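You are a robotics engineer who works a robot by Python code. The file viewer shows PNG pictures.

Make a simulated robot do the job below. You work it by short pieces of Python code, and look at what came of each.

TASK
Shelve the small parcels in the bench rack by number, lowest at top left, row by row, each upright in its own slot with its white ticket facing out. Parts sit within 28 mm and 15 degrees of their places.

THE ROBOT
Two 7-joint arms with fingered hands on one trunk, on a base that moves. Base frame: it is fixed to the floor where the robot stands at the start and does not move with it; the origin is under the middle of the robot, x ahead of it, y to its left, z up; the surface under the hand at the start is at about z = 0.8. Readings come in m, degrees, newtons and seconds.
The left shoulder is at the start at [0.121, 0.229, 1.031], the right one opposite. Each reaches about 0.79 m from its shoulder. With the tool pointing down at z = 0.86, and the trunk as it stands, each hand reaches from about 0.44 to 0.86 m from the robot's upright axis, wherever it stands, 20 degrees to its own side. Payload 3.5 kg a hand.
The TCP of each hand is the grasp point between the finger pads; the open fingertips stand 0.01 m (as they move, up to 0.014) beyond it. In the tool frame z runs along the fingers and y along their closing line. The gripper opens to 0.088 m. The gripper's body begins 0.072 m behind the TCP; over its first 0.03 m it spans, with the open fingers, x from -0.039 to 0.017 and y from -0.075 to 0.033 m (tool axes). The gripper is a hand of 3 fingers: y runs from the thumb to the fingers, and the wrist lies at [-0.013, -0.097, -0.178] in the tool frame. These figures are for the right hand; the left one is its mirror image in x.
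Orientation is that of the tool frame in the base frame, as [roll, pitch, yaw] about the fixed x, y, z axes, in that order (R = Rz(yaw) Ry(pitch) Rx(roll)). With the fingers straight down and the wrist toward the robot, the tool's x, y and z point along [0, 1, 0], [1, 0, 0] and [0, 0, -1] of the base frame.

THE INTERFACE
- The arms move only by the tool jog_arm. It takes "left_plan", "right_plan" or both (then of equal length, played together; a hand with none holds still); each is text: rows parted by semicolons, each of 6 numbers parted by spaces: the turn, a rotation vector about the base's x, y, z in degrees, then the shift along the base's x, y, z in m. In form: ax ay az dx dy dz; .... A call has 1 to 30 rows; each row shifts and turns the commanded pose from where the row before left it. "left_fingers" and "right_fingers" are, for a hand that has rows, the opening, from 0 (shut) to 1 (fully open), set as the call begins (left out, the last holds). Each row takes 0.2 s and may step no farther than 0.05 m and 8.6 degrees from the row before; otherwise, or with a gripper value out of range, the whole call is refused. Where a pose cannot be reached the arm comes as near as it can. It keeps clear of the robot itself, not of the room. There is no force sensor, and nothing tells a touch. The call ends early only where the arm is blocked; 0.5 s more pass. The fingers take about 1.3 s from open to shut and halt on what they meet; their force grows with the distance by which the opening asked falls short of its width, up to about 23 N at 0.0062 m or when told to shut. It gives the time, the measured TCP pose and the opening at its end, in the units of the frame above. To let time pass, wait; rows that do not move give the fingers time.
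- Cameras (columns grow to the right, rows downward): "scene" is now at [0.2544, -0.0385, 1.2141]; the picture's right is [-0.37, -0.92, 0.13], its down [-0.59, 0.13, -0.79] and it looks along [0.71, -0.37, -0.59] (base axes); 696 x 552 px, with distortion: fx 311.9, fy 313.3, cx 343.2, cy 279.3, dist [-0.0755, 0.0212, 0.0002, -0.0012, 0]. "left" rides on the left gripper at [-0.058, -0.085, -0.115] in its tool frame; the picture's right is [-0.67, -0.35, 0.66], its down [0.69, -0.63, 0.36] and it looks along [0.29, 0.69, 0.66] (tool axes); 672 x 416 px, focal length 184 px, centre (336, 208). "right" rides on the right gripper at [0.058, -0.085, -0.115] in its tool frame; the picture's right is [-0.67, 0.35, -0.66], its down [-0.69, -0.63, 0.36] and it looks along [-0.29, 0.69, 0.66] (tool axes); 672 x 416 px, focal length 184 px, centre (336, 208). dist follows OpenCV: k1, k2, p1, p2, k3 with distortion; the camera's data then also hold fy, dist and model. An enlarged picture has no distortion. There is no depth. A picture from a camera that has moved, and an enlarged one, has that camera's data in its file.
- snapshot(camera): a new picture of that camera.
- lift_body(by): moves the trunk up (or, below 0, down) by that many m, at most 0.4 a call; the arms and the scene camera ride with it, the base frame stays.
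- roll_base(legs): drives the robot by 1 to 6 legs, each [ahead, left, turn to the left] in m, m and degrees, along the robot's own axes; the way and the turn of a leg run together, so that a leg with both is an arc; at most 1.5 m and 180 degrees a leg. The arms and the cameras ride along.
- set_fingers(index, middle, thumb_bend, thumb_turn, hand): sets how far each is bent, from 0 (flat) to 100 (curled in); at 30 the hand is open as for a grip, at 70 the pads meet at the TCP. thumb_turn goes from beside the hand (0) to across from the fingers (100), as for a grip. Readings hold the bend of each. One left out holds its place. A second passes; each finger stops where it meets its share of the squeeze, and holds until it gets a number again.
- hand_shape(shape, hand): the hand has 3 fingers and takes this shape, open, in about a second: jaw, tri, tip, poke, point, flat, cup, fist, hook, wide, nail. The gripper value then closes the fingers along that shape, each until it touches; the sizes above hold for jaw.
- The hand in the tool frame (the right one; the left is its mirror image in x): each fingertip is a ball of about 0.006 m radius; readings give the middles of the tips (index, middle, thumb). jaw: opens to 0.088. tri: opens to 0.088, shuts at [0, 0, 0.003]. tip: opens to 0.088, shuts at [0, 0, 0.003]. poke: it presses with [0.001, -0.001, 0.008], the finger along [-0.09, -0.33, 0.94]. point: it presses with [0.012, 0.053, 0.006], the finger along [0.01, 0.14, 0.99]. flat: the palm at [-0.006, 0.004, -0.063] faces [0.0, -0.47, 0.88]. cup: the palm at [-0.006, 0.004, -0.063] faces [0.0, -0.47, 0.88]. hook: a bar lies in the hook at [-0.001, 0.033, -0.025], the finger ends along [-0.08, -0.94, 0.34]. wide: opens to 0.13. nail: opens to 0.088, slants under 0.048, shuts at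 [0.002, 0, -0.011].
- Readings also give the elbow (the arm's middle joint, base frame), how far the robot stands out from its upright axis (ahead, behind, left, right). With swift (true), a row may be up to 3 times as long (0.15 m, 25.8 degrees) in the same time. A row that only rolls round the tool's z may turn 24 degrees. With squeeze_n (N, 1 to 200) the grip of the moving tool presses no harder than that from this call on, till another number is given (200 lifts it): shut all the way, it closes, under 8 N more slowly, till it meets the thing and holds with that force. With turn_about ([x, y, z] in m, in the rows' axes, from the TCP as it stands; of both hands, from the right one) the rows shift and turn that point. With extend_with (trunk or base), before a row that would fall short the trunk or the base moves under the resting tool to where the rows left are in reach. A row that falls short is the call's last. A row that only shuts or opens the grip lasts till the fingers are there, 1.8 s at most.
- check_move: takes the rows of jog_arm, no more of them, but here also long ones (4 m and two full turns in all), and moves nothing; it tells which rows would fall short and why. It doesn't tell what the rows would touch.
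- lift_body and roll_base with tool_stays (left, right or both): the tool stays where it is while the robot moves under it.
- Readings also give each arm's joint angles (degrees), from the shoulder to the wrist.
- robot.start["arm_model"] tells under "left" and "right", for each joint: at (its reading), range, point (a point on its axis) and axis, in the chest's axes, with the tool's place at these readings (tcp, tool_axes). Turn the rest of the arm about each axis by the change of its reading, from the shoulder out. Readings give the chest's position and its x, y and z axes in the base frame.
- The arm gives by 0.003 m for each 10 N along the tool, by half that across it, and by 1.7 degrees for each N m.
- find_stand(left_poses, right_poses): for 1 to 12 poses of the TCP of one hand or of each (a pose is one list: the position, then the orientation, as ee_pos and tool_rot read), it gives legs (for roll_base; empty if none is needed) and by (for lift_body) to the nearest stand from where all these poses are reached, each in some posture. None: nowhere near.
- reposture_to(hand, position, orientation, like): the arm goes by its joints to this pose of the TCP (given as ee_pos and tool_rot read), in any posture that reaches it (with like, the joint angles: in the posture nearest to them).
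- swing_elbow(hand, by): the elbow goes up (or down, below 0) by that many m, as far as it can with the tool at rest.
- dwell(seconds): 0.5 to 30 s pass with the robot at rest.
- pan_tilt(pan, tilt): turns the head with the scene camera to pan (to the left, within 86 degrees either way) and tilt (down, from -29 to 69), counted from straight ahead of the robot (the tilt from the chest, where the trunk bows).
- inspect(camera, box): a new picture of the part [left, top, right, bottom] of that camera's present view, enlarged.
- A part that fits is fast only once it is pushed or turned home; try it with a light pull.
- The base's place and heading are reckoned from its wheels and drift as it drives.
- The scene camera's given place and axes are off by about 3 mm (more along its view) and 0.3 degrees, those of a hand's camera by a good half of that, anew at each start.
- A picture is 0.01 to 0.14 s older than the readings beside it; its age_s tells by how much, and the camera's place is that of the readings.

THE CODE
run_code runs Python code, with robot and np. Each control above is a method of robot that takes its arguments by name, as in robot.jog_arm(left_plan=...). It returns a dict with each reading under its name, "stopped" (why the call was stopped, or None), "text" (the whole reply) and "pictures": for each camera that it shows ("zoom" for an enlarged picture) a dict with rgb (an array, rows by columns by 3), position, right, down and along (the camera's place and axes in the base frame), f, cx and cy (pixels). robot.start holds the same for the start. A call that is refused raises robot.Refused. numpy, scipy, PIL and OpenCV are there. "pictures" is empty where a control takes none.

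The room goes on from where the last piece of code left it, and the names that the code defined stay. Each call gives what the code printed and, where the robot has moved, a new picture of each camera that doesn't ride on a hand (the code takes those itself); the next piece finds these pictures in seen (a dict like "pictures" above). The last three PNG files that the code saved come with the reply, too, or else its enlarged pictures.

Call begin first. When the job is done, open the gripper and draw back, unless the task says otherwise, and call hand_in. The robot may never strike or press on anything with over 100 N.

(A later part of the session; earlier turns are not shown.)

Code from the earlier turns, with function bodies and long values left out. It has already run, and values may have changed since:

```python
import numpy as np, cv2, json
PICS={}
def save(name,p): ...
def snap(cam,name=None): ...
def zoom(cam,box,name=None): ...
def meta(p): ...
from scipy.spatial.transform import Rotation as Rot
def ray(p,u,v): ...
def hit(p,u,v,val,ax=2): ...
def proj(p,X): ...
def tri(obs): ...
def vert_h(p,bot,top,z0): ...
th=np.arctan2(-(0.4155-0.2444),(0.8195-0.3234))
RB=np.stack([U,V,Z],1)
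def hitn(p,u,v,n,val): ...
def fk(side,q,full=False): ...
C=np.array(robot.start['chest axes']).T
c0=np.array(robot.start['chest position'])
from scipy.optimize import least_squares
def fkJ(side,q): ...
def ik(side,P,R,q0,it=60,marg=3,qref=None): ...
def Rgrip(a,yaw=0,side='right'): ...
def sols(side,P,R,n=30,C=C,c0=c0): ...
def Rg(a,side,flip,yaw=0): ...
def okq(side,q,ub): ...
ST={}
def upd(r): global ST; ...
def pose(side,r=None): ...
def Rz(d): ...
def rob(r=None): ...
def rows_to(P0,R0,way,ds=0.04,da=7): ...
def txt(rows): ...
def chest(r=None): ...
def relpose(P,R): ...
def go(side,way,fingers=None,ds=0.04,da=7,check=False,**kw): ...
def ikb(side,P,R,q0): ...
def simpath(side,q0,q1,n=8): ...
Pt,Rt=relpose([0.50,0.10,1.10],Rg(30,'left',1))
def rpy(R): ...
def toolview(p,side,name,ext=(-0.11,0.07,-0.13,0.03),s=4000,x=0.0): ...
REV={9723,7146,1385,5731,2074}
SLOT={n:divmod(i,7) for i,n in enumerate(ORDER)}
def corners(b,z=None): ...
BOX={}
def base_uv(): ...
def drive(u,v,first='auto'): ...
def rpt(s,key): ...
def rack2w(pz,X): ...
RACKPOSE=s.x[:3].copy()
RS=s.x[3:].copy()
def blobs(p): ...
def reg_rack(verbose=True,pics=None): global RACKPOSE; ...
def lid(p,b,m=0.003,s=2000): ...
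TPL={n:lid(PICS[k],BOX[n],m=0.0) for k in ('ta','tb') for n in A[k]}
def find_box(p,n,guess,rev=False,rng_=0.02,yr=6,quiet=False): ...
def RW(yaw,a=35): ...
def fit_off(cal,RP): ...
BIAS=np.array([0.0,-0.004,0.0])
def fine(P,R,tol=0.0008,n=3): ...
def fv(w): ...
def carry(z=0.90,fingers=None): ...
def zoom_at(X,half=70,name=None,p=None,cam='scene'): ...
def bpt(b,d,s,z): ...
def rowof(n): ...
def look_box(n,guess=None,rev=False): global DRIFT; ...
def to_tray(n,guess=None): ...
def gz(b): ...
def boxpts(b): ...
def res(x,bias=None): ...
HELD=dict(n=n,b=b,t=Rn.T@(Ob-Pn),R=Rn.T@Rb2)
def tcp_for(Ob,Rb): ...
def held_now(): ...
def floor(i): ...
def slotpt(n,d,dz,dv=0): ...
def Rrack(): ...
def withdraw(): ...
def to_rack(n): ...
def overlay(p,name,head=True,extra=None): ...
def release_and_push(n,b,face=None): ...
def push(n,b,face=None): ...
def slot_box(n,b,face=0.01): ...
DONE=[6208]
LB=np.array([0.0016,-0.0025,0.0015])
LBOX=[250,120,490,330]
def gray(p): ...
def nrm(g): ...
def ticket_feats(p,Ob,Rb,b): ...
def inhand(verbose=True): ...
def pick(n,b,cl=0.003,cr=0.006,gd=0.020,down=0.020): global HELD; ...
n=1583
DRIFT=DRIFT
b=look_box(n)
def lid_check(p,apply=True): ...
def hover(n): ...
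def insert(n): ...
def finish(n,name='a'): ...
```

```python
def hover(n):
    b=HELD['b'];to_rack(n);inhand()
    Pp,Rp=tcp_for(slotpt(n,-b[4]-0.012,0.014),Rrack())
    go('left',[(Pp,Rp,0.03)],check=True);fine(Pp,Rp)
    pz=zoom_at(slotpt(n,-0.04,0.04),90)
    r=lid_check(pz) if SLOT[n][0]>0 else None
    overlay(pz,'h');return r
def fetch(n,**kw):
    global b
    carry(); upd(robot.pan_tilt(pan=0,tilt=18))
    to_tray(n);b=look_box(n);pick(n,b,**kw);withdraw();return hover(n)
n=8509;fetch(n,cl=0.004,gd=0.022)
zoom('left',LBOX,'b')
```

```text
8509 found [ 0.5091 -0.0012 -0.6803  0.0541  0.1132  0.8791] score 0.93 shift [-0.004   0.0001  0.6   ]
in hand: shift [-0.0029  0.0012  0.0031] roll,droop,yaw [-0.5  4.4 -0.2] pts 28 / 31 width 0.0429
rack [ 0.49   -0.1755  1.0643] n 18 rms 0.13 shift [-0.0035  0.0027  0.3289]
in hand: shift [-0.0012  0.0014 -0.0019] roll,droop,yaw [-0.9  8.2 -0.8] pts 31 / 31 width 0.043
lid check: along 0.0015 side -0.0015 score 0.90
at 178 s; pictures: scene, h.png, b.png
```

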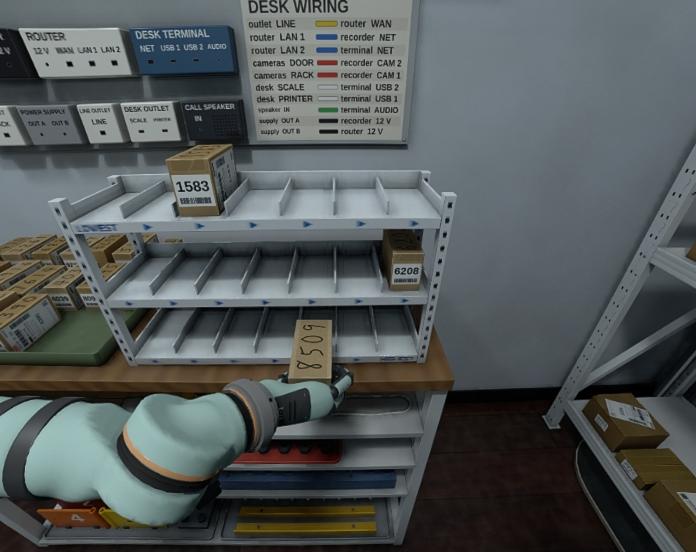

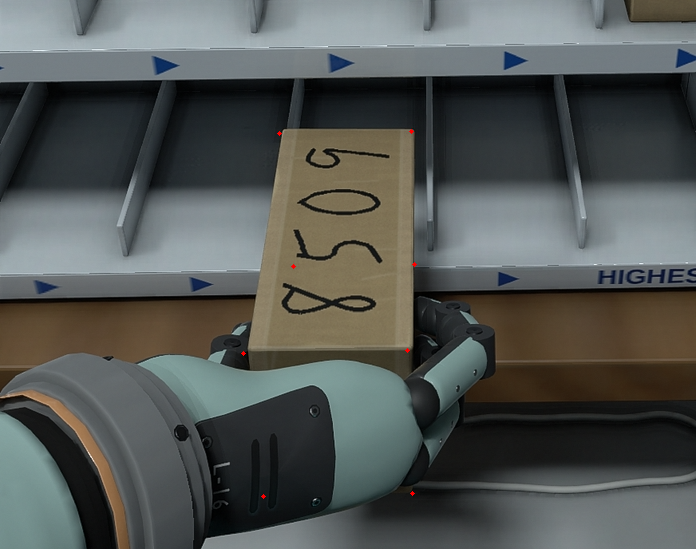

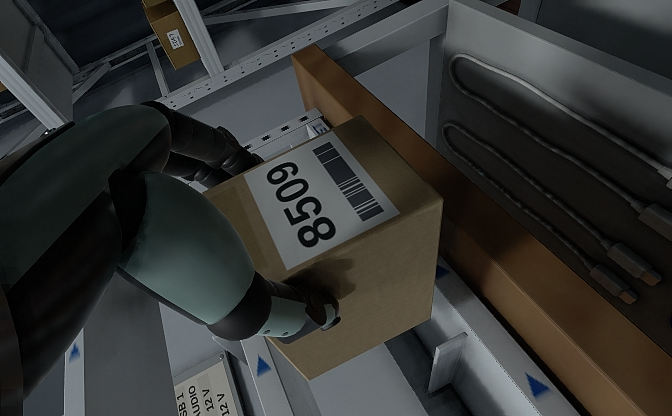

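```python
finish(n)
RN=np.array([0.4982,-0.183])
def to_odo(bx):
    g=np.array(bx,float);g[:2]=RACKPOSE[:2]+Rz(RACKPOSE[2])[:2,:2]@(g[:2]-RN);g[2]+=RACKPOSE[2];return g
def to_bench(bx):
    g=np.array(bx,float);g[:2]=RN+Rz(-RACKPOSE[2])[:2,:2]@(g[:2]-RACKPOSE[:2]);g[2]-=RACKPOSE[2];return g
def base_uv():
    x,y,h=ST['robot x, y, heading']; p=np.array([x,y,0])@RB; return to_bench([p[0],p[1],h-np.degrees(th)])
def look_box(n,rev=False):
    g=to_odo(BOX[n])
    pz=zoom_at(bpt(g,0.05,0,g[5]),80)
    b,sc=find_box(pz,n,g,rev,yr=9)
    if sc<0.75: save('b',pz);raise RuntimeError('box not found')
    return b
def to_tray(n,dv=0.04,du=0.67):
    g=BOX[n]
    if abs(base_uv()[1]-(g[1]-dv))>0.1 and base_uv()[0]>-0.15: drive(-0.16,base_uv()[1])
    drive(float(np.clip(g[0]-du,-0.16,0.05)),g[1]-dv)
def to_rack(n):
    drive(-0.16,RN[1]-RS[0]/7*(SLOT[n][1]+0.5)-0.044)
    upd(robot.pan_tilt(pan=0,tilt=12)); reg_rack()
print(base_uv())
n=4390;fetch(n,cl=0.002,cr=0.007,gd=0.018)
```

```text
set down: gd 0.0228 miss [-0.0013 -0.0023  0.0015] width 0.0427
pushed; miss [ 0.001  -0.0011  0.0005]
[-0.1589 -0.5347 -1.3355]
4390 found [ 0.4959  0.0849 -0.0299  0.0432  0.1162  0.8718] score 0.96 shift [0.002 0.004 0.3  ]
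in hand: shift [-0.0006 -0.0022  0.0026] roll,droop,yaw [-0.1  2.5  1.1] pts 29 / 30 width 0.0344
rack [ 0.4932 -0.1694  1.3975] n 14 rms 0.06 shift [0.0033 0.0061 0.3333]
in hand: shift [ 0.0002 -0.0025  0.0023] roll,droop,yaw [0.3 4.2 0.6] pts 30 / 30 width 0.0341
lid check: along -0.0095 side -0.0010 score 0.49
at 216 s; pictures: scene, a.png, h.png
```

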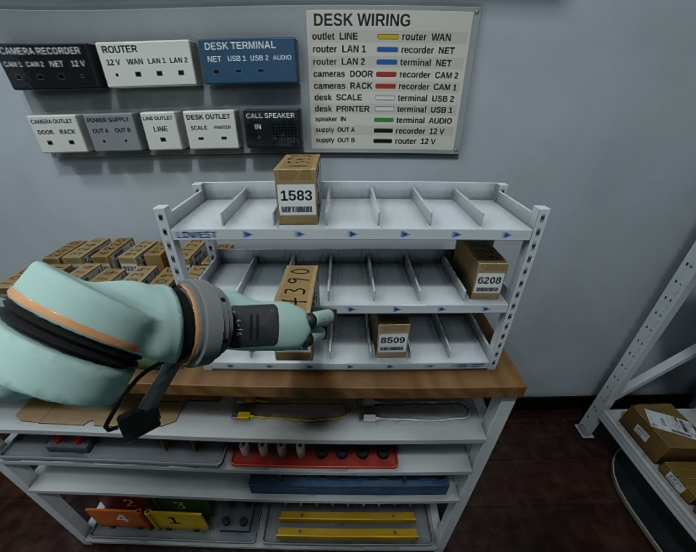

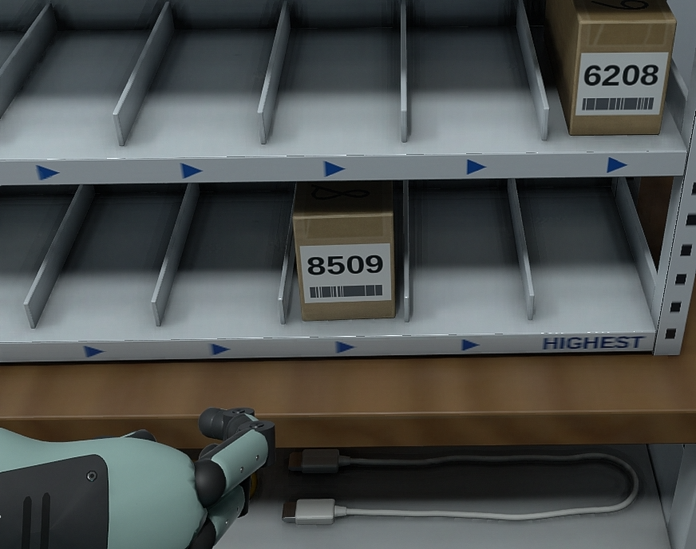

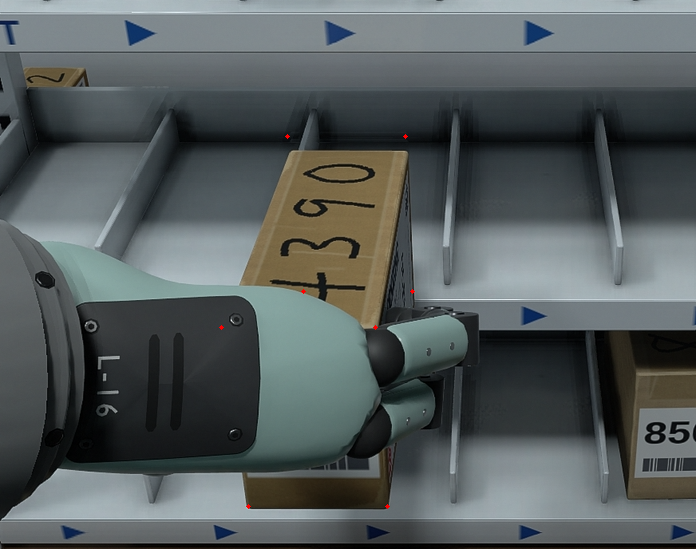

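```python
finish(n)
n=3627;fetch(n,cl=0.007,cr=0.003,gd=0.018)
```

```text
set down: gd 0.0177 miss [-0.0001  0.0003  0.0008] width 0.0343
pushed; miss [-0.0017  0.0023 -0.0002]
3627 found [0.5144 0.2227 2.9139 0.0452 0.0994 0.872 ] score 0.98 shift [ 0.0026 -0.0014  2.7   ]
in hand: shift [0.0011 0.0014 0.0008] roll,droop,yaw [-0.8  4.8  0.6] pts 31 / 32 width 0.0351
rack [ 0.4941 -0.1641  1.8401] n 17 rms 0.18 shift [0.0009 0.0052 0.4426]
in hand: shift [0.0005 0.0026 0.0009] roll,droop,yaw [-0.4  5.9 -0. ] pts 29 / 32 width 0.0345
lid check: along -0.0010 side -0.0030 score 0.74
at 253 s; pictures: scene, a.png, h.png
```

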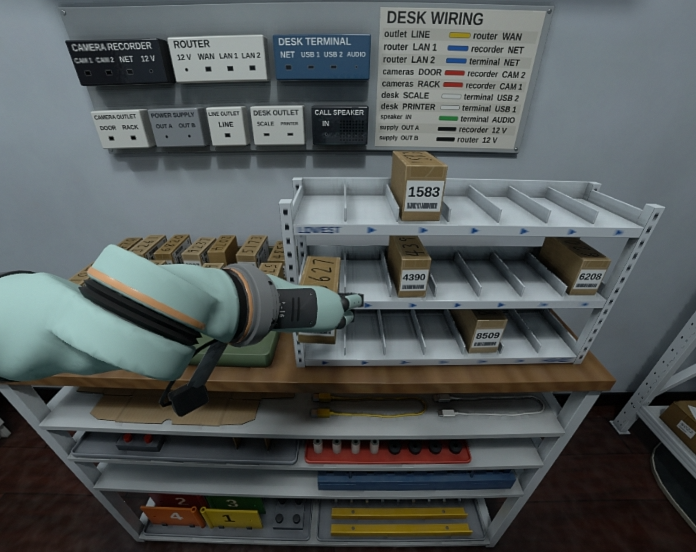

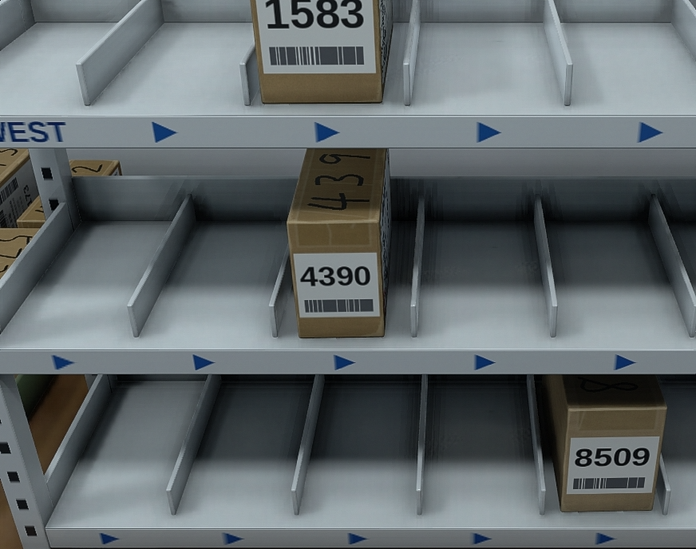

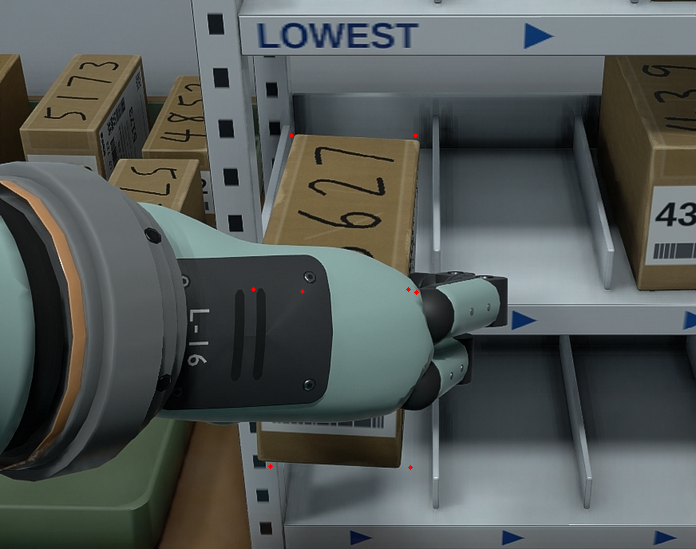

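```python
HELD['t']=HELD['t']+HELD['R']@[0,0.003,0]
finish(n)
# offline: continuous yaw range of a top-down grip (robot-relative)
def track(q,poses):
    out=[]
    for P,R in poses:
        q2,ok=ik('left',C.T@(np.array(P)-c0),C.T@R,q,it=40,marg=4)
        if not ok or np.abs(q2-q).max()>35: break
        q=q2;out.append(q)
    return out
qs=np.array([110,55,-70,100,130,-80,0.])
for P in ([0.55,0.05,0.92],[0.62,0.05,0.92],[0.55,0.2,0.92],[0.62,0.2,0.92],[0.55,0.35,0.92],[0.62,0.35,0.92],[0.55,0.5,0.92]):
    q,ok=ik('left',C.T@(np.array(P)-c0),C.T@Rg(90,'left',1),qs)
    a=track(q,[(P,Rg(90,'left',1,y)) for y in range(0,200,5)]);c=track(q,[(P,Rg(90,'left',1,-y)) for y in range(0,200,5)])
    print(P,ok,q.round(0),'range',-5*(len(c)-1),5*(len(a)-1),a[-1].round(0) if a else None,c[-1].round(0) if c else None)
```

```text
set down: gd 0.0181 miss [ 0.0025 -0.0016  0.0005] width 0.0343
pushed; miss [0.0003 0.001  0.0012]
[0.55, 0.05, 0.92] True [104.  57. -65.  92. 139. -79. -11.] range -40 165 [ 155.   22. -131.   83.  157. -101.  168.] [ 100.   40.  -50.   71.  160. -124.  -28.]
[0.62, 0.05, 0.92] True [107.  47. -66.  69. 143. -87. -20.] range -45 170 [ 142.   18. -126.   57.  158. -117.  168.] [ 110.   20.  -36.   25.  160. -156.  -31.]
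[0.55, 0.2, 0.92] True [ 97.  76. -62.  93. 152. -88. -26.] range -20 175 [ 157.   42. -141.   98.  147.  -96.  168.] [  89.   65.  -45.   83.  160. -116.  -26.]
[0.62, 0.2, 0.92] True [101.  64. -64.  70. 154. -97. -31.] range -20 185 [ 146.   35. -139.   71.  157. -109.  168.] [  96.   52.  -46.   57.  160. -129.  -30.]
[0.55, 0.35, 0.92] True [  75.   80.  -33.   78.  161. -117.  -28.] range 0 180 [ 151.   68. -138.  101.  133. -108.  168.] [  75.   80.  -33.   78.  161. -117.  -28.]
[0.62, 0.35, 0.92] True [  92.   68.  -48.   52.  161. -124.  -34.] range -5 195 [ 140.   54. -136.   71.  147. -114.  168.] [  89.   62.  -35.   48.  160. -139.  -28.]
[0.55, 0.5, 0.92] False [  76.   70.  -10.   42.  161. -161.  -22.] range 5 -5 None None
at 265 s; pictures: scene, a.png
```

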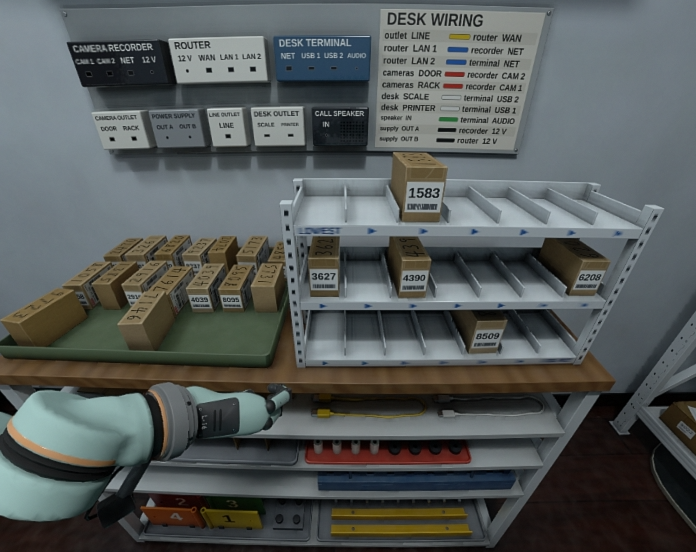

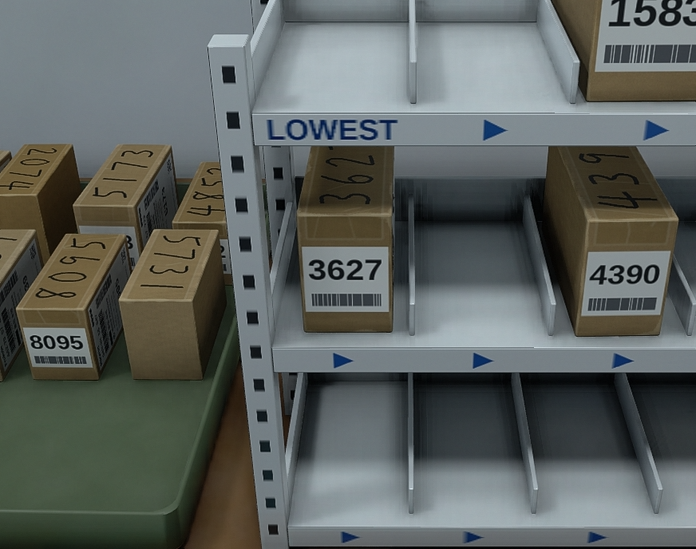

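```python
carry(0.97); upd(robot.pan_tilt(pan=0,tilt=18))
n=9723;to_tray(n,dv=0.07,du=0.60);print(base_uv())
b=look_box(n,rev=False)
Rt=RW(b[2],90);Pg=bpt(b,b[4]/2,0,b[5]-0.024)
go('left',[(Pg+[0,0,0.10],Rt)],fingers=fv(b[3]+0.022),check=True);print(ST['left_joint angles'])
bb,Rr=rob();rel=Rr.T@(Pg-bb);print(rel)
y0=b[2]-(ST['robot x, y, heading'][2]-np.degrees(th))
def turnway(rel0,y0,y1,v1=0.28,u1=0.64,z=0.96):
    return [relpose([rel0[0]+(u1-rel0[0])*s,rel0[1]+(v1-rel0[1])*s,z],Rg(90,'left',1,y0+(y1-y0)*s)) for s in np.linspace(0,1,5)]
rows=rows_to(*pose('left'),turnway(rel,y0,178),da=8.4);print(len(rows))
print(robot.check_move(left_plan=txt(rows))['text'])
```

```text
[-0.0835  0.2819  0.0887]
9723 found [  0.4987   0.3883 -10.5645   0.0455   0.1124   0.8787] score 0.35 shift [-0.0026  0.0076 -1.2   ]
Traceback (most recent call last):
  File "code45", line 4, in <module>
    b=look_box(n,rev=False)
  File "code42", line 14, in look_box
    if sc<0.75: save('b',pz);raise RuntimeError('box not found')
                             ^^^^^^^^^^^^^^^^^^^^^^^^^^^^^^^^^^^
RuntimeError: box not found
at 272 s; pictures: scene, b.png
```

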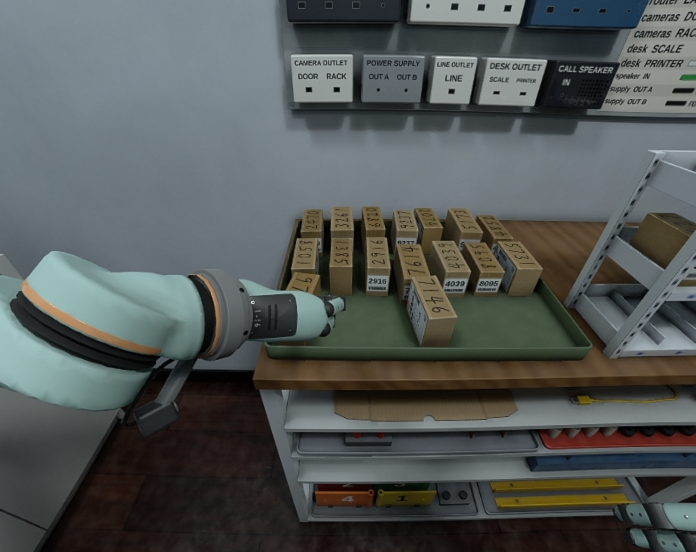

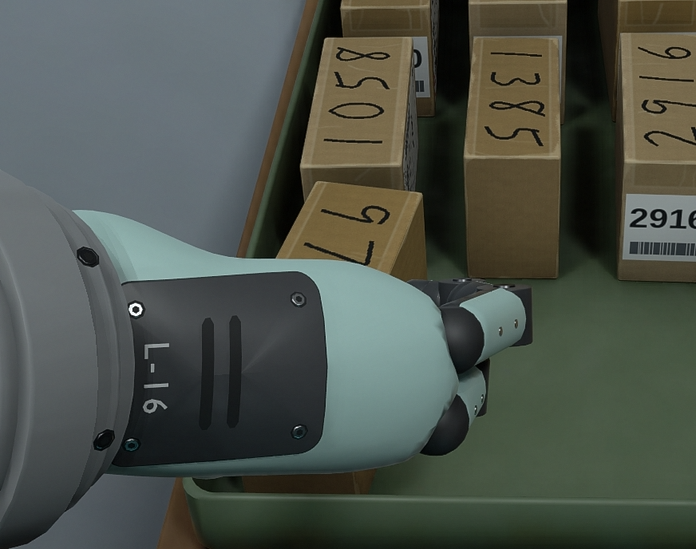

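```python
def over(n):
    g=to_odo(BOX[n]);Pg=bpt(g,g[4]/2,0,g[5]+0.11)
    go('left',[(Pg,RW(g[2],90))],fingers=fv(g[3]+0.022),check=True)
over(n);b=look_box(n);print(ST['left_joint angles'])
Rt=RW(b[2],90);Pg=bpt(b,b[4]/2,0,b[5]-0.024)
bb,Rr=rob();rel=Rr.T@(Pg-bb);print(rel)
y0=b[2]-(ST['robot x, y, heading'][2]-np.degrees(th))
def turnway(rel0,y0,y1,v1=0.28,u1=0.64,z=0.96):
    return [relpose([rel0[0]+(u1-rel0[0])*s,rel0[1]+(v1-rel0[1])*s,z],Rg(90,'left',1,y0+(y1-y0)*s)) for s in np.linspace(0,1,5)]
rows=rows_to(*pose('left'),turnway(rel,y0,178),da=8.4);print(len(rows))
print(robot.check_move(left_plan=txt(rows))['text'])
```

```text
9723 found [ 0.4982  0.3863 -9.0645  0.0455  0.1124  0.8787] score 0.74 shift [-0.0031  0.0056  0.3   ]
Traceback (most recent call last):
  File "code46", line 5, in <module>
    over(n);b=look_box(n);print(ST['left_joint angles'])
              ~~~~~~~~^^^
  File "code42", line 14, in look_box
    if sc<0.75: save('b',pz);raise RuntimeError('box not found')
                             ^^^^^^^^^^^^^^^^^^^^^^^^^^^^^^^^^^^
RuntimeError: box not found
at 275 s; pictures: scene, b.png
```

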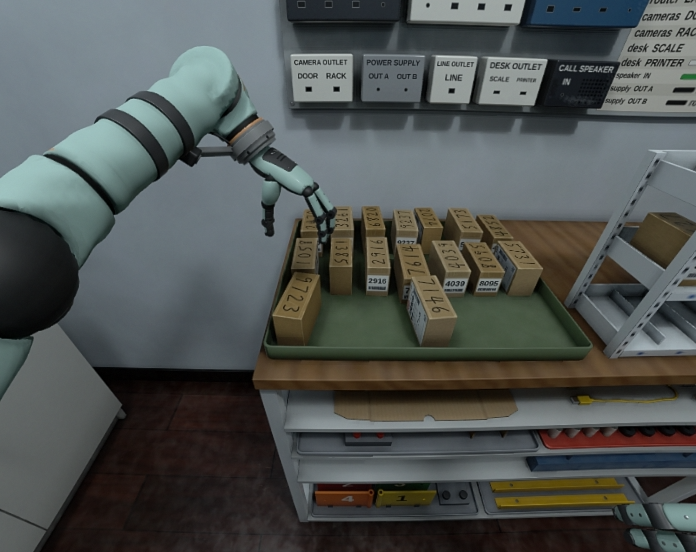

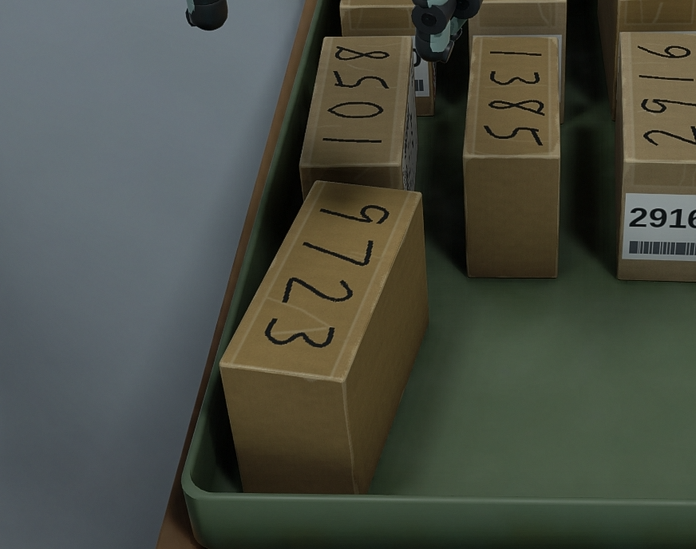

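```python
pz=PICS['b'];g=to_odo(BOX[n]);b,sc=find_box(pz,n,g,yr=9)
print(proj(pz,corners(b)@RB.T).round(0),'seen (220,363) (342,380) (422,192) (316,181)')
for bt,tp in [((468,277),(464,156)),((557,278),(560,157))]:
    B,T=vert_h(pz,bt,tp,0.803);print(to_bench(B@RB)[:2],T[2],BOX[1385])
Rt=RW(b[2],90);Pg=bpt(b,b[4]/2,0,b[5]-0.024)
bb,Rr=rob();rel=Rr.T@(Pg-bb);print(rel,ST['left_joint angles'])
y0=b[2]-(ST['robot x, y, heading'][2]-np.degrees(th))
def turnway(rel0,y0,y1,v1=0.28,u1=0.64,z=0.96):
    return [relpose([rel0[0]+(u1-rel0[0])*s,rel0[1]+(v1-rel0[1])*s,z],Rg(90,'left',1,y0+(y1-y0)*s)) for s in np.linspace(0,1,5)]
rows=rows_to(*pose('left'),turnway(rel,y0,178),da=8.4);print(len(rows))
print(robot.check_move(left_plan=txt(rows))['text'])
```

```text
9723 found [ 0.4982  0.3863 -9.0645  0.0455  0.1124  0.8787] score 0.74 shift [-0.0031  0.0056  0.3   ]
[[222. 363.]
 [345. 380.]
 [423. 192.]
 [318. 180.]] seen (220,363) (342,380) (422,192) (316,181)
[0.6606 0.3076] 0.8728966096944752 [ 0.6582  0.2796 -1.1039  0.0416  0.1038  0.8762]
[0.6597 0.2655] 0.8728701085570236 [ 0.6582  0.2796 -1.1039  0.0416  0.1038  0.8762]
[0.6587 0.0695 0.8547] [120.1, 32.9, -67.0, 28.9, 164.6, -118.7, -30.5]
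25
every row is in reach
left fingertips at the last pose, as now bent (base frame): [[0.706, 0.415, 0.955], [0.693, 0.42, 0.955], [0.675, 0.34, 0.956]]
at 275 s; pictures: scene
```

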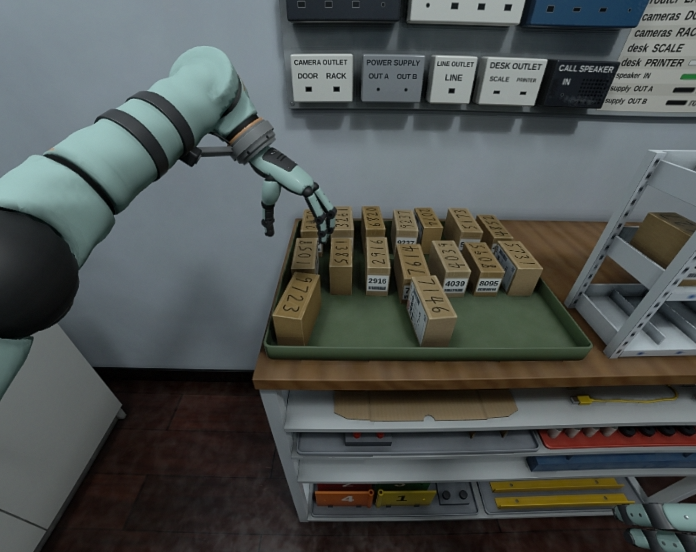

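```python
def top_pick(n,b):
    global ZG
    Rt=RW(b[2],90);Pg=bpt(b,b[4]/2,0,b[5]-0.024)
    go('left',[(Pg+[0,0,0.045],Rt,0.03)],check=True);fine(Pg+[0,0,0.045],Rt,tol=0.0015,n=2)
    go('left',[(Pg,Rt,0.012)],check=True);fine(Pg,Rt,tol=0.0015,n=1)
    upd(robot.jog_arm(left_plan='0 0 0 0 0 0',left_fingers=0));upd(robot.dwell(seconds=0.5))
    if not b[3]-0.016<ST['left_width']<b[3]+0.003: raise RuntimeError('grip width %s'%ST['left_width'])
    ZG=pose('left')[0][2]
    go('left',[(Pg+[0,0,0.02],Rt,0.007),(np.r_[Pg[:2],0.955],Rt,0.02)],check=True);print('lifted',ST['left_width'])
def turn_and_set(n,b,u=0.535,v=0.25):
    drive(-0.06,v-0.28)
    bb,Rr=rob();P,R=pose('left');rel=Rr.T@(P-bb)
    y0=np.degrees(np.arctan2(*(Rr.T@-R[:,0])[[1,0]]))
    go('left',turnway(rel,y0,178),da=7,check=True);print('turned',ST['left_width'],ST['left_joint angles'])
    g=to_odo([u,v,-2,b[3],b[4],b[5]]);Pd=bpt(g,b[4]/2,0,ZG+0.001);Rd=RW(g[2]+180,90)
    go('left',[(np.r_[Pd[:2],0.95],Rd),(Pd+[0,0,0.015],Rd,0.02)],check=True);fine(Pd+[0,0,0.015],Rd,tol=0.0015,n=1)
    zoom_at(Pd,90,'b')
    go('left',[(Pd,Rd,0.005)]);print('down',pose('left')[0]-Pd)
    upd(robot.jog_arm(left_plan='0 0 0 0 0 0',left_fingers=fv(b[3]+0.022)))
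    go('left',[(np.r_[Pd[:2],0.95],Rd,0.02)],check=True)
    BOX[n]=to_bench(g);TPL[n]=TPL[n][::-1,::-1].copy();REV.discard(n)
    go('left',turnway([0.62,0.07],0,178)[::-1],da=8,check=True)
    go('left',[relpose([0.54,0.04,0.97],Rg(35,'left',1))],check=True)
    drive(-0.16,base_uv()[1]);carry()
top_pick(n,b);zoom_at(pose('left')[0],90,'a')
turn_and_set(n,b)
```

```text
lifted 0.0366
turned 0.0342 [139.0, 54.2, -116.9, 73.4, 141.4, -126.1, 167.1]
down [ 0.0004 -0.0026  0.0009]
at 311 s; pictures: scene, a.png, b.png
```

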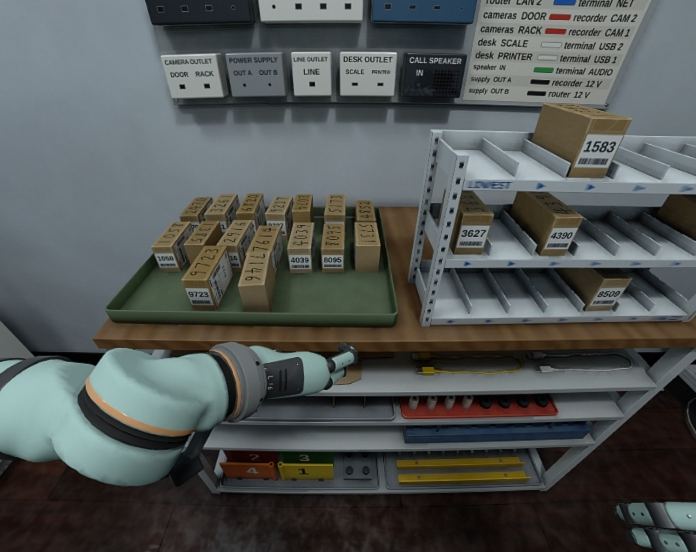

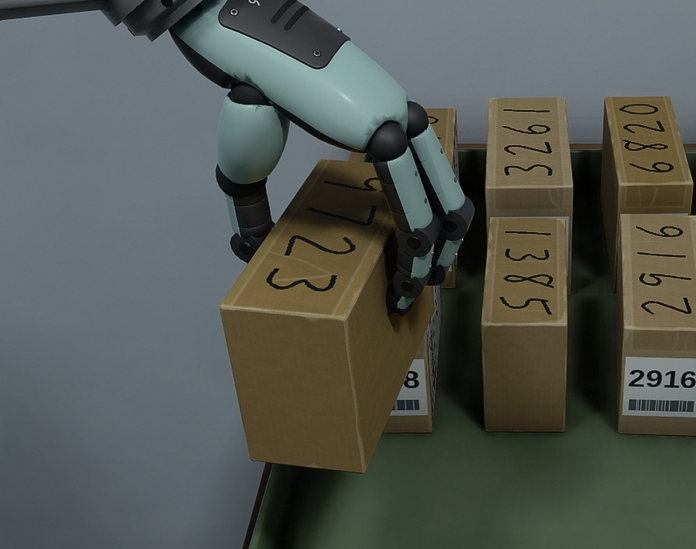

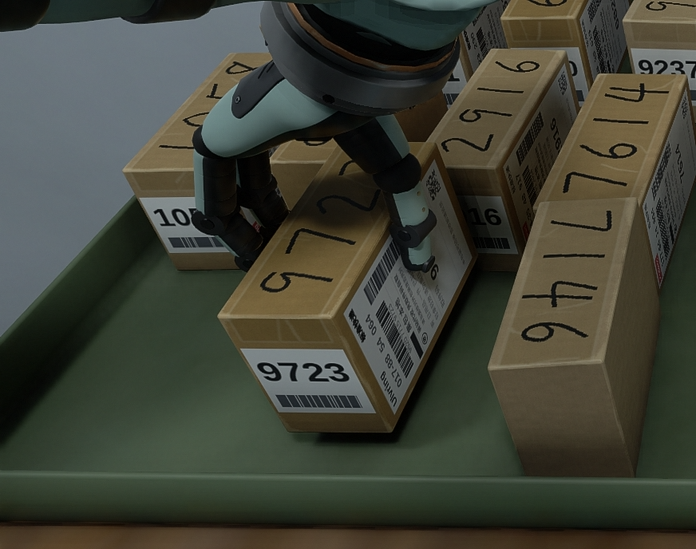

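```python
def look_box(n,rev=False):
    g=to_odo(BOX[n])
    pz=zoom_at(bpt(g,0.05,0,g[5]),80)
    b,sc=find_box(pz,n,g,rev,yr=9)
    if sc<0.66: save('b',pz);raise RuntimeError('box not found')
    return b
fetch(n,cl=0.007,cr=0.007,gd=0.021)
```

```text
9723 found [0.5155 0.2598 0.4401 0.0455 0.1124 0.8787] score 0.86 shift [-0.0015 -0.01    0.6   ]
in hand: shift [ 0.0002 -0.0005  0.002 ] roll,droop,yaw [-0.1  5.4 -0.1] pts 41 / 41 width 0.0373
rack [ 0.5002 -0.1495  2.4189] n 19 rms 0.31 shift [0.006  0.0147 0.5788]
in hand: shift [0.0013 0.0012 0.0001] roll,droop,yaw [ 0.3  9.4 -0.2] pts 38 / 41 width 0.036
lid check: along -0.0050 side -0.0020 score 0.65
at 336 s; pictures: scene, h.png
```

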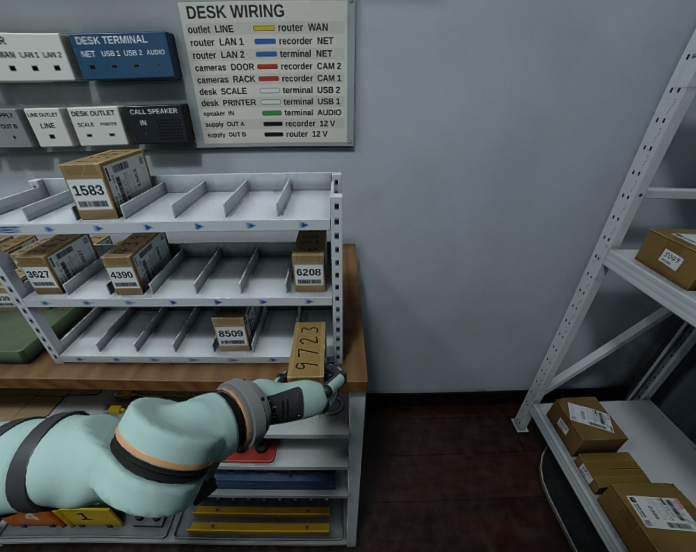

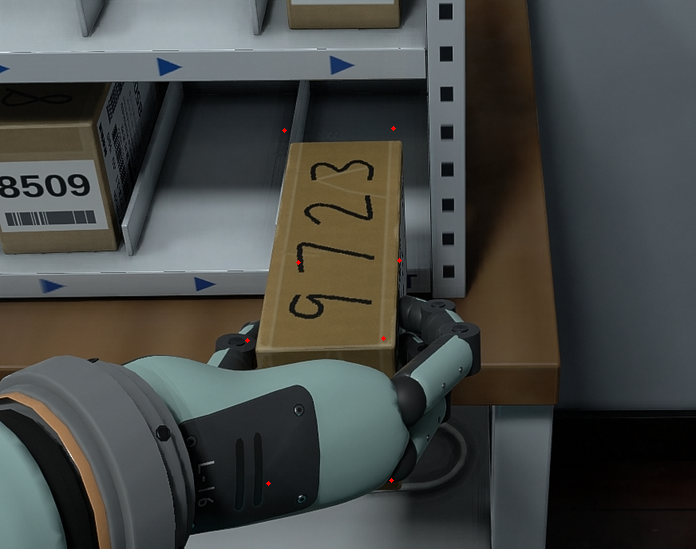

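```python
HELD['t']=HELD['t']+HELD['R']@[0,-0.0025,-0.001]
finish(n,'c')
def turn_round(n,v=0.25):
    global b
    carry(0.97); upd(robot.pan_tilt(pan=0,tilt=18))
    to_tray(n,dv=0.06,du=0.57)
    over(n);b=look_box(n)
    top_pick(n,b);turn_and_set(n,b,u=0.525,v=v)
n=7146;turn_round(n)
```

```text
set down: gd 0.0207 miss [ 0.0008 -0.0008  0.0002] width 0.0359
pushed; miss [ 0.0003 -0.0008 -0.0015]
7146 found [0.5104 0.1556 7.0645 0.0446 0.1042 0.8791] score 0.85 shift [ 0.0035 -0.0137  5.4   ]
lifted 0.0351
left hand would fall short: row 7, 8, 9, 10, 11, 12, 13, 14, 15, 16, 17, 18, 19, 20, 21, 22, 23, 24, 25, 26, 27, 28, 29, 30 (row 7: joint 5 at its end (1 is at the shoulder); short by 0.001 m and 6.0 degrees; no clear posture reaches the last pose from here; it does with the base 0.1 m ahead and 0.0 to the left; it does with the tool turned by [-29.0, -7.0, 0.0] degrees about the base axes; with extend_with the robot looks for a place from which the rows are in reach)
left fingertips at the last pose, as now bent (base frame): [[0.56, -0.088, 0.956], [0.547, -0.091, 0.956], [0.568, -0.14, 0.957]]
Traceback (most recent call last):
  File "code50", line 10, in <module>
    n=7146;turn_round(n)
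           ~~~~~~~~~~^^^
  File "code50", line 9, in turn_round
    top_pick(n,b);turn_and_set(n,b,u=0.525,v=v)
                  ~~~~~~~~~~~~^^^^^^^^^^^^^^^^^
  File "code48", line 15, in turn_and_set
    go('left',turnway(rel,y0,178),da=7,check=True);print('turned',ST['left_width'],ST['left_joint angles'])
    ~~^^^^^^^^^^^^^^^^^^^^^^^^^^^^^^^^^^^^^^^^^^^^
  File "code16", line 8, in go
    if not t.startswith('every row'): print(t); raise RuntimeError('check')
                                                ^^^^^^^^^^^^^^^^^^^^^^^^^^^
RuntimeError: check
at 370 s; pictures: scene, c.png
```

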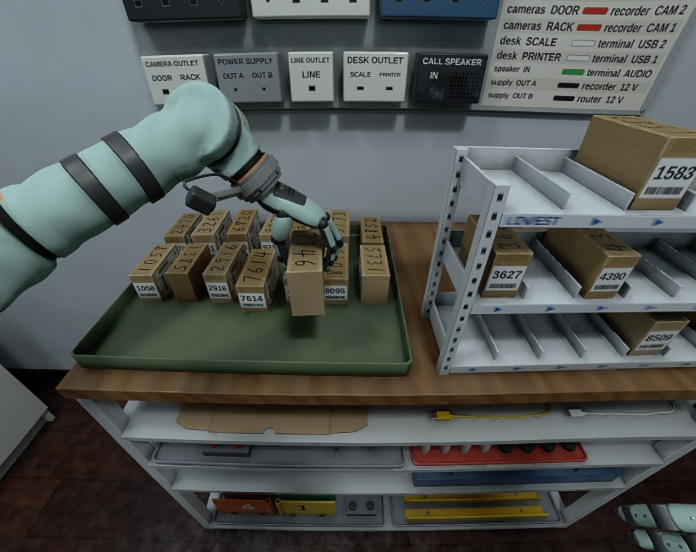

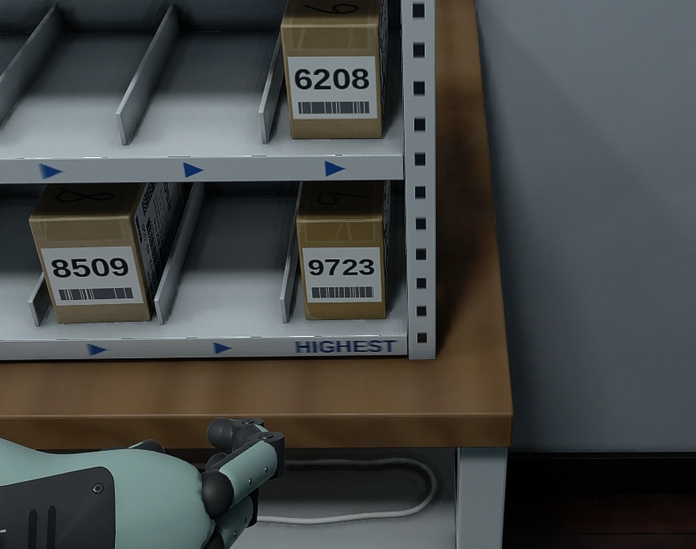

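```python
def turn_and_set(n,b,u=0.535,v=0.25):
    drive(-0.06,v-0.28)
    bb,Rr=rob();P,R=pose('left');rel=Rr.T@(P-bb)
    x=Rr.T@R[:,0];y0=np.degrees(np.arctan2(x[1],x[0]));print('start yaw',y0);assert abs(y0)<25
    go('left',turnway(rel,y0,178),da=7,check=True);print('turned',ST['left_width'],ST['left_joint angles'])
    g=to_odo([u,v,-2,b[3],b[4],b[5]]);Pd=bpt(g,b[4]/2,0,ZG+0.001);Rd=RW(g[2]+180,90)
    go('left',[(np.r_[Pd[:2],0.95],Rd),(Pd+[0,0,0.015],Rd,0.02)],check=True);fine(Pd+[0,0,0.015],Rd,tol=0.0015,n=1)
    zoom_at(Pd,90,'b')
    go('left',[(Pd,Rd,0.005)]);print('down',pose('left')[0]-Pd)
    upd(robot.jog_arm(left_plan='0 0 0 0 0 0',left_fingers=fv(b[3]+0.022)))
    go('left',[(np.r_[Pd[:2],0.95],Rd,0.02)],check=True)
    BOX[n]=to_bench(g);TPL[n]=TPL[n][::-1,::-1].copy();REV.discard(n)
    go('left',turnway([0.62,0.07],0,178)[::-1],da=8,check=True)
    go('left',[relpose([0.54,0.04,0.97],Rg(35,'left',1))],check=True)
    drive(-0.16,base_uv()[1]);carry()
turn_and_set(n,b,u=0.525,v=0.25)
upd(robot.pan_tilt(pan=0,tilt=12));reg_rack()
fetch(n,cl=0.007,cr=0.007,gd=0.021)
```

```text
start yaw 3.5999999999999996
turned 0.0348 [140.4, 53.7, -119.5, 72.9, 142.3, -124.4, 165.6]
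down [ 0.0029 -0.0005  0.0002]
rack [ 0.5031 -0.1579  2.7258] n 16 rms 0.36 shift [ 0.0029 -0.0084  0.3069]
7146 found [0.5082 0.2819 0.4258 0.0446 0.1042 0.8791] score 0.89 shift [-0.0011  0.006  -0.3   ]
in hand: shift [0.0008 0.0033 0.0011] roll,droop,yaw [-0.   3.4  0.5] pts 33 / 34 width 0.0346
rack [ 0.5016 -0.1539  3.0027] n 18 rms 0.11 shift [-0.0015  0.004   0.2769]
in hand: shift [ 0.      0.0015 -0.0003] roll,droop,yaw [-0.6  6.6  0.3] pts 33 / 34 width 0.034
lid check: along 0.0005 side -0.0020 score 0.78
at 417 s; pictures: scene, b.png, h.png
```

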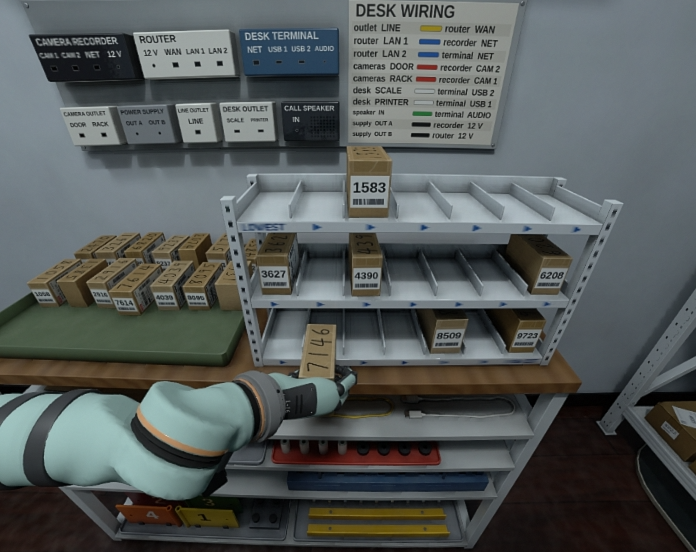

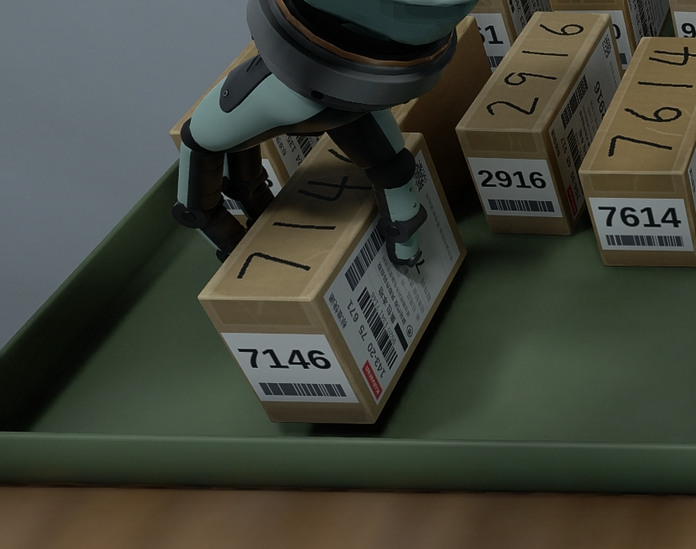

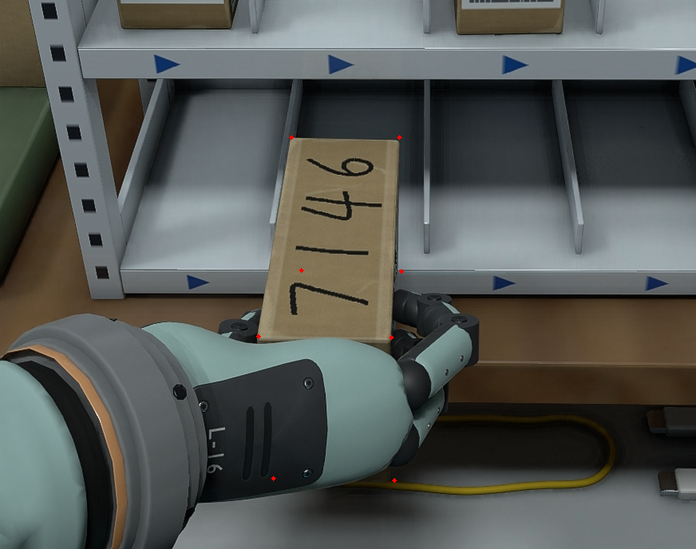

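```python
finish(n)
n=7614;fetch(n,cl=0.005,cr=0.006,gd=0.022)
```

```text
set down: gd 0.0217 miss [ 0.001   0.001  -0.0006] width 0.0335
pushed; miss [-0.0001 -0.0032  0.0031]
7614 found [0.6203 0.1777 1.6262 0.0501 0.1208 0.8661] score 0.95 shift [0.001  0.0015 0.3   ]
in hand: shift [ 0.0008 -0.0015 -0.0002] roll,droop,yaw [-0.5  3.7  0.6] pts 49 / 49 width 0.0407
rack [ 0.5031 -0.1552  3.055 ] n 18 rms 0.08 shift [ 0.0015 -0.0013  0.0523]
in hand: shift [ 0.0012 -0.0019  0.0007] roll,droop,yaw [-0.1  6.5  0.2] pts 48 / 49 width 0.0399
lid check: along -0.0035 side 0.0005 score 0.89
at 456 s; pictures: scene, a.png, h.png
```

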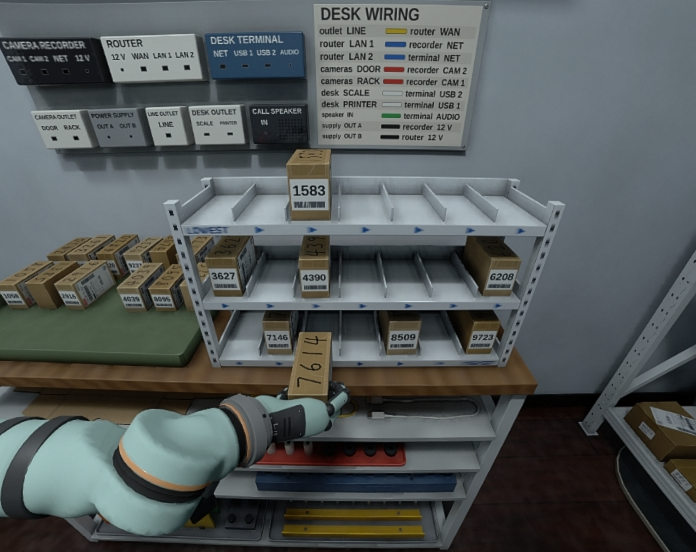

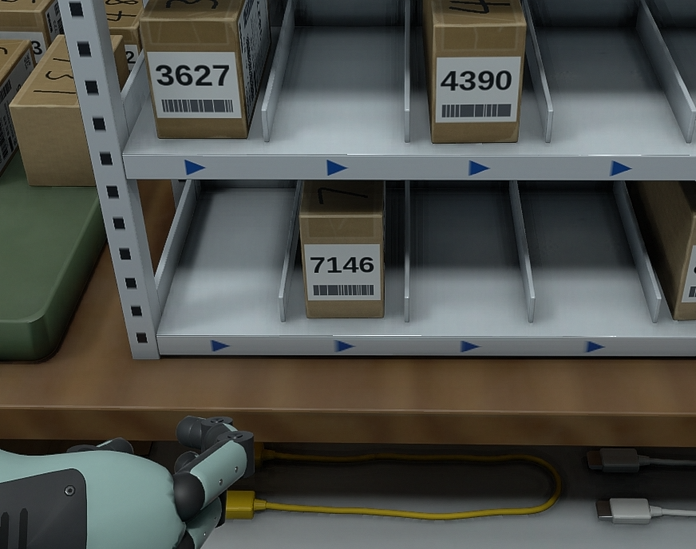

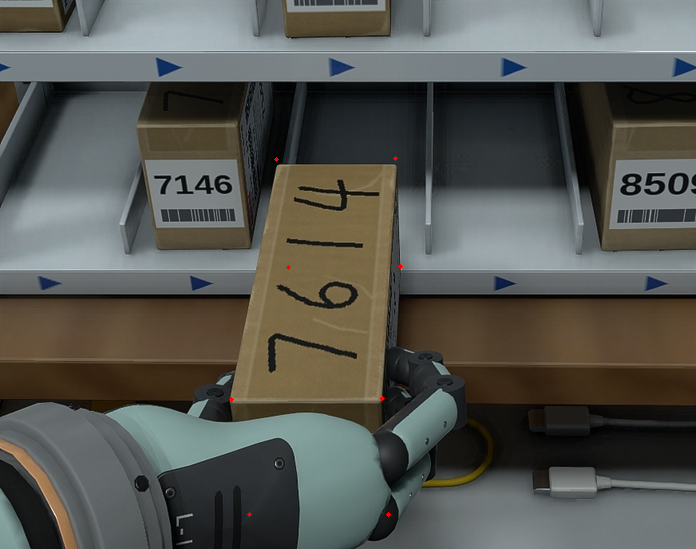

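```python
_push=push
def push(n,b,face=None):
    _push(n,b,float(np.clip((RS[6]-b[4])/2-0.003,0.002,0.011)) if face is None else face)
finish(n)
n=2916;fetch(n,cl=0.004,cr=0.007,gd=0.021)
```

```text
set down: gd 0.0211 miss [-0.0007  0.0003  0.0003] width 0.0395
pushed; miss [-0.0008  0.0003  0.0011]
2916 found [0.6404 0.2448 0.5949 0.0433 0.1125 0.8729] score 0.97 shift [-0.001  -0.0005  0.3   ]
in hand: shift [-0.0003 -0.0004  0.0005] roll,droop,yaw [-0.4  4.8  0. ] pts 43 / 43 width 0.0328
rack [ 0.5002 -0.1542  3.5726] n 16 rms 0.19 shift [-0.0029  0.001   0.5176]
in hand: shift [-0.0003 -0.0009  0.0007] roll,droop,yaw [-0.7  8.1  0. ] pts 41 / 43 width 0.0321
at 497 s; pictures: scene, a.png, h.png
```

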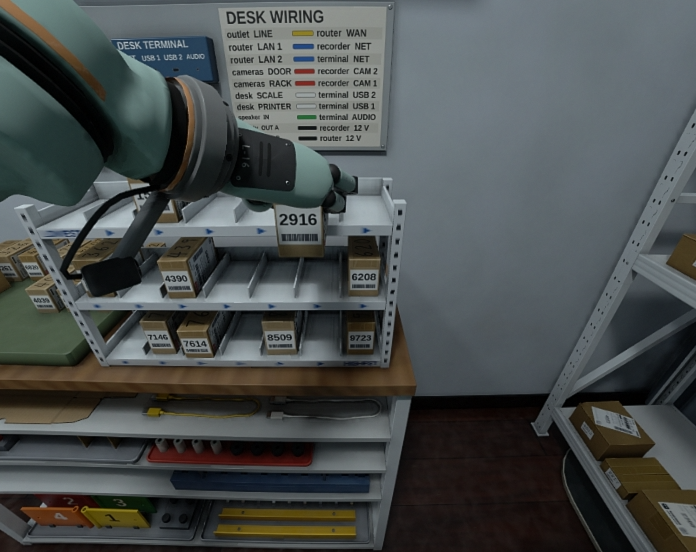

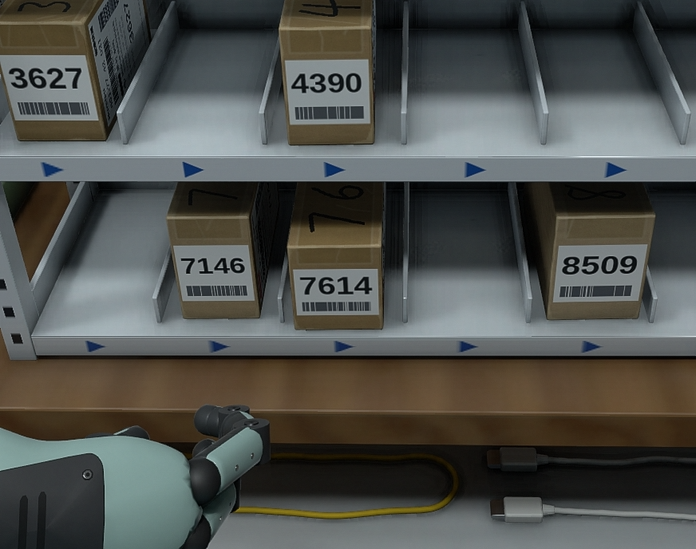

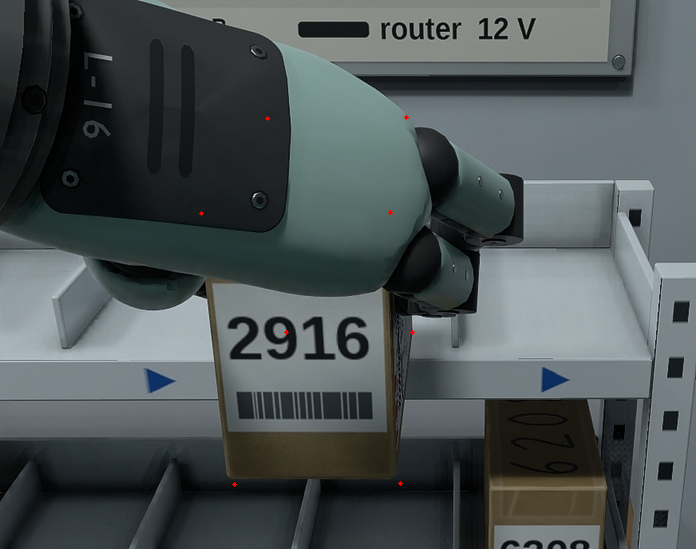

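```python
finish(n)
n=4039;fetch(n,cl=0.008,cr=0.002,gd=0.019,down=0.018)
```

```text
set down: gd 0.0226 miss [0.0005 0.001  0.0007] width 0.0324
pushed; miss [ 0.0005 -0.0004  0.0002]
4039 found [0.6339 0.0987 4.0536 0.0481 0.1123 0.8676] score 0.93 shift [-0.0052  0.0021  0.    ]
in hand: shift [-0.0015  0.0043  0.0015] roll,droop,yaw [-0.7  5.4 -0.8] pts 48 / 49 width 0.0384
rack [ 0.4955 -0.1531  3.943 ] n 16 rms 0.16 shift [-0.0046  0.0011  0.3704]
in hand: shift [-0.0015  0.0034  0.0006] roll,droop,yaw [-0.3  8.7 -0.6] pts 44 / 49 width 0.0381
lid check: along 0.0005 side -0.0015 score 0.78
at 535 s; pictures: scene, a.png, h.png
```

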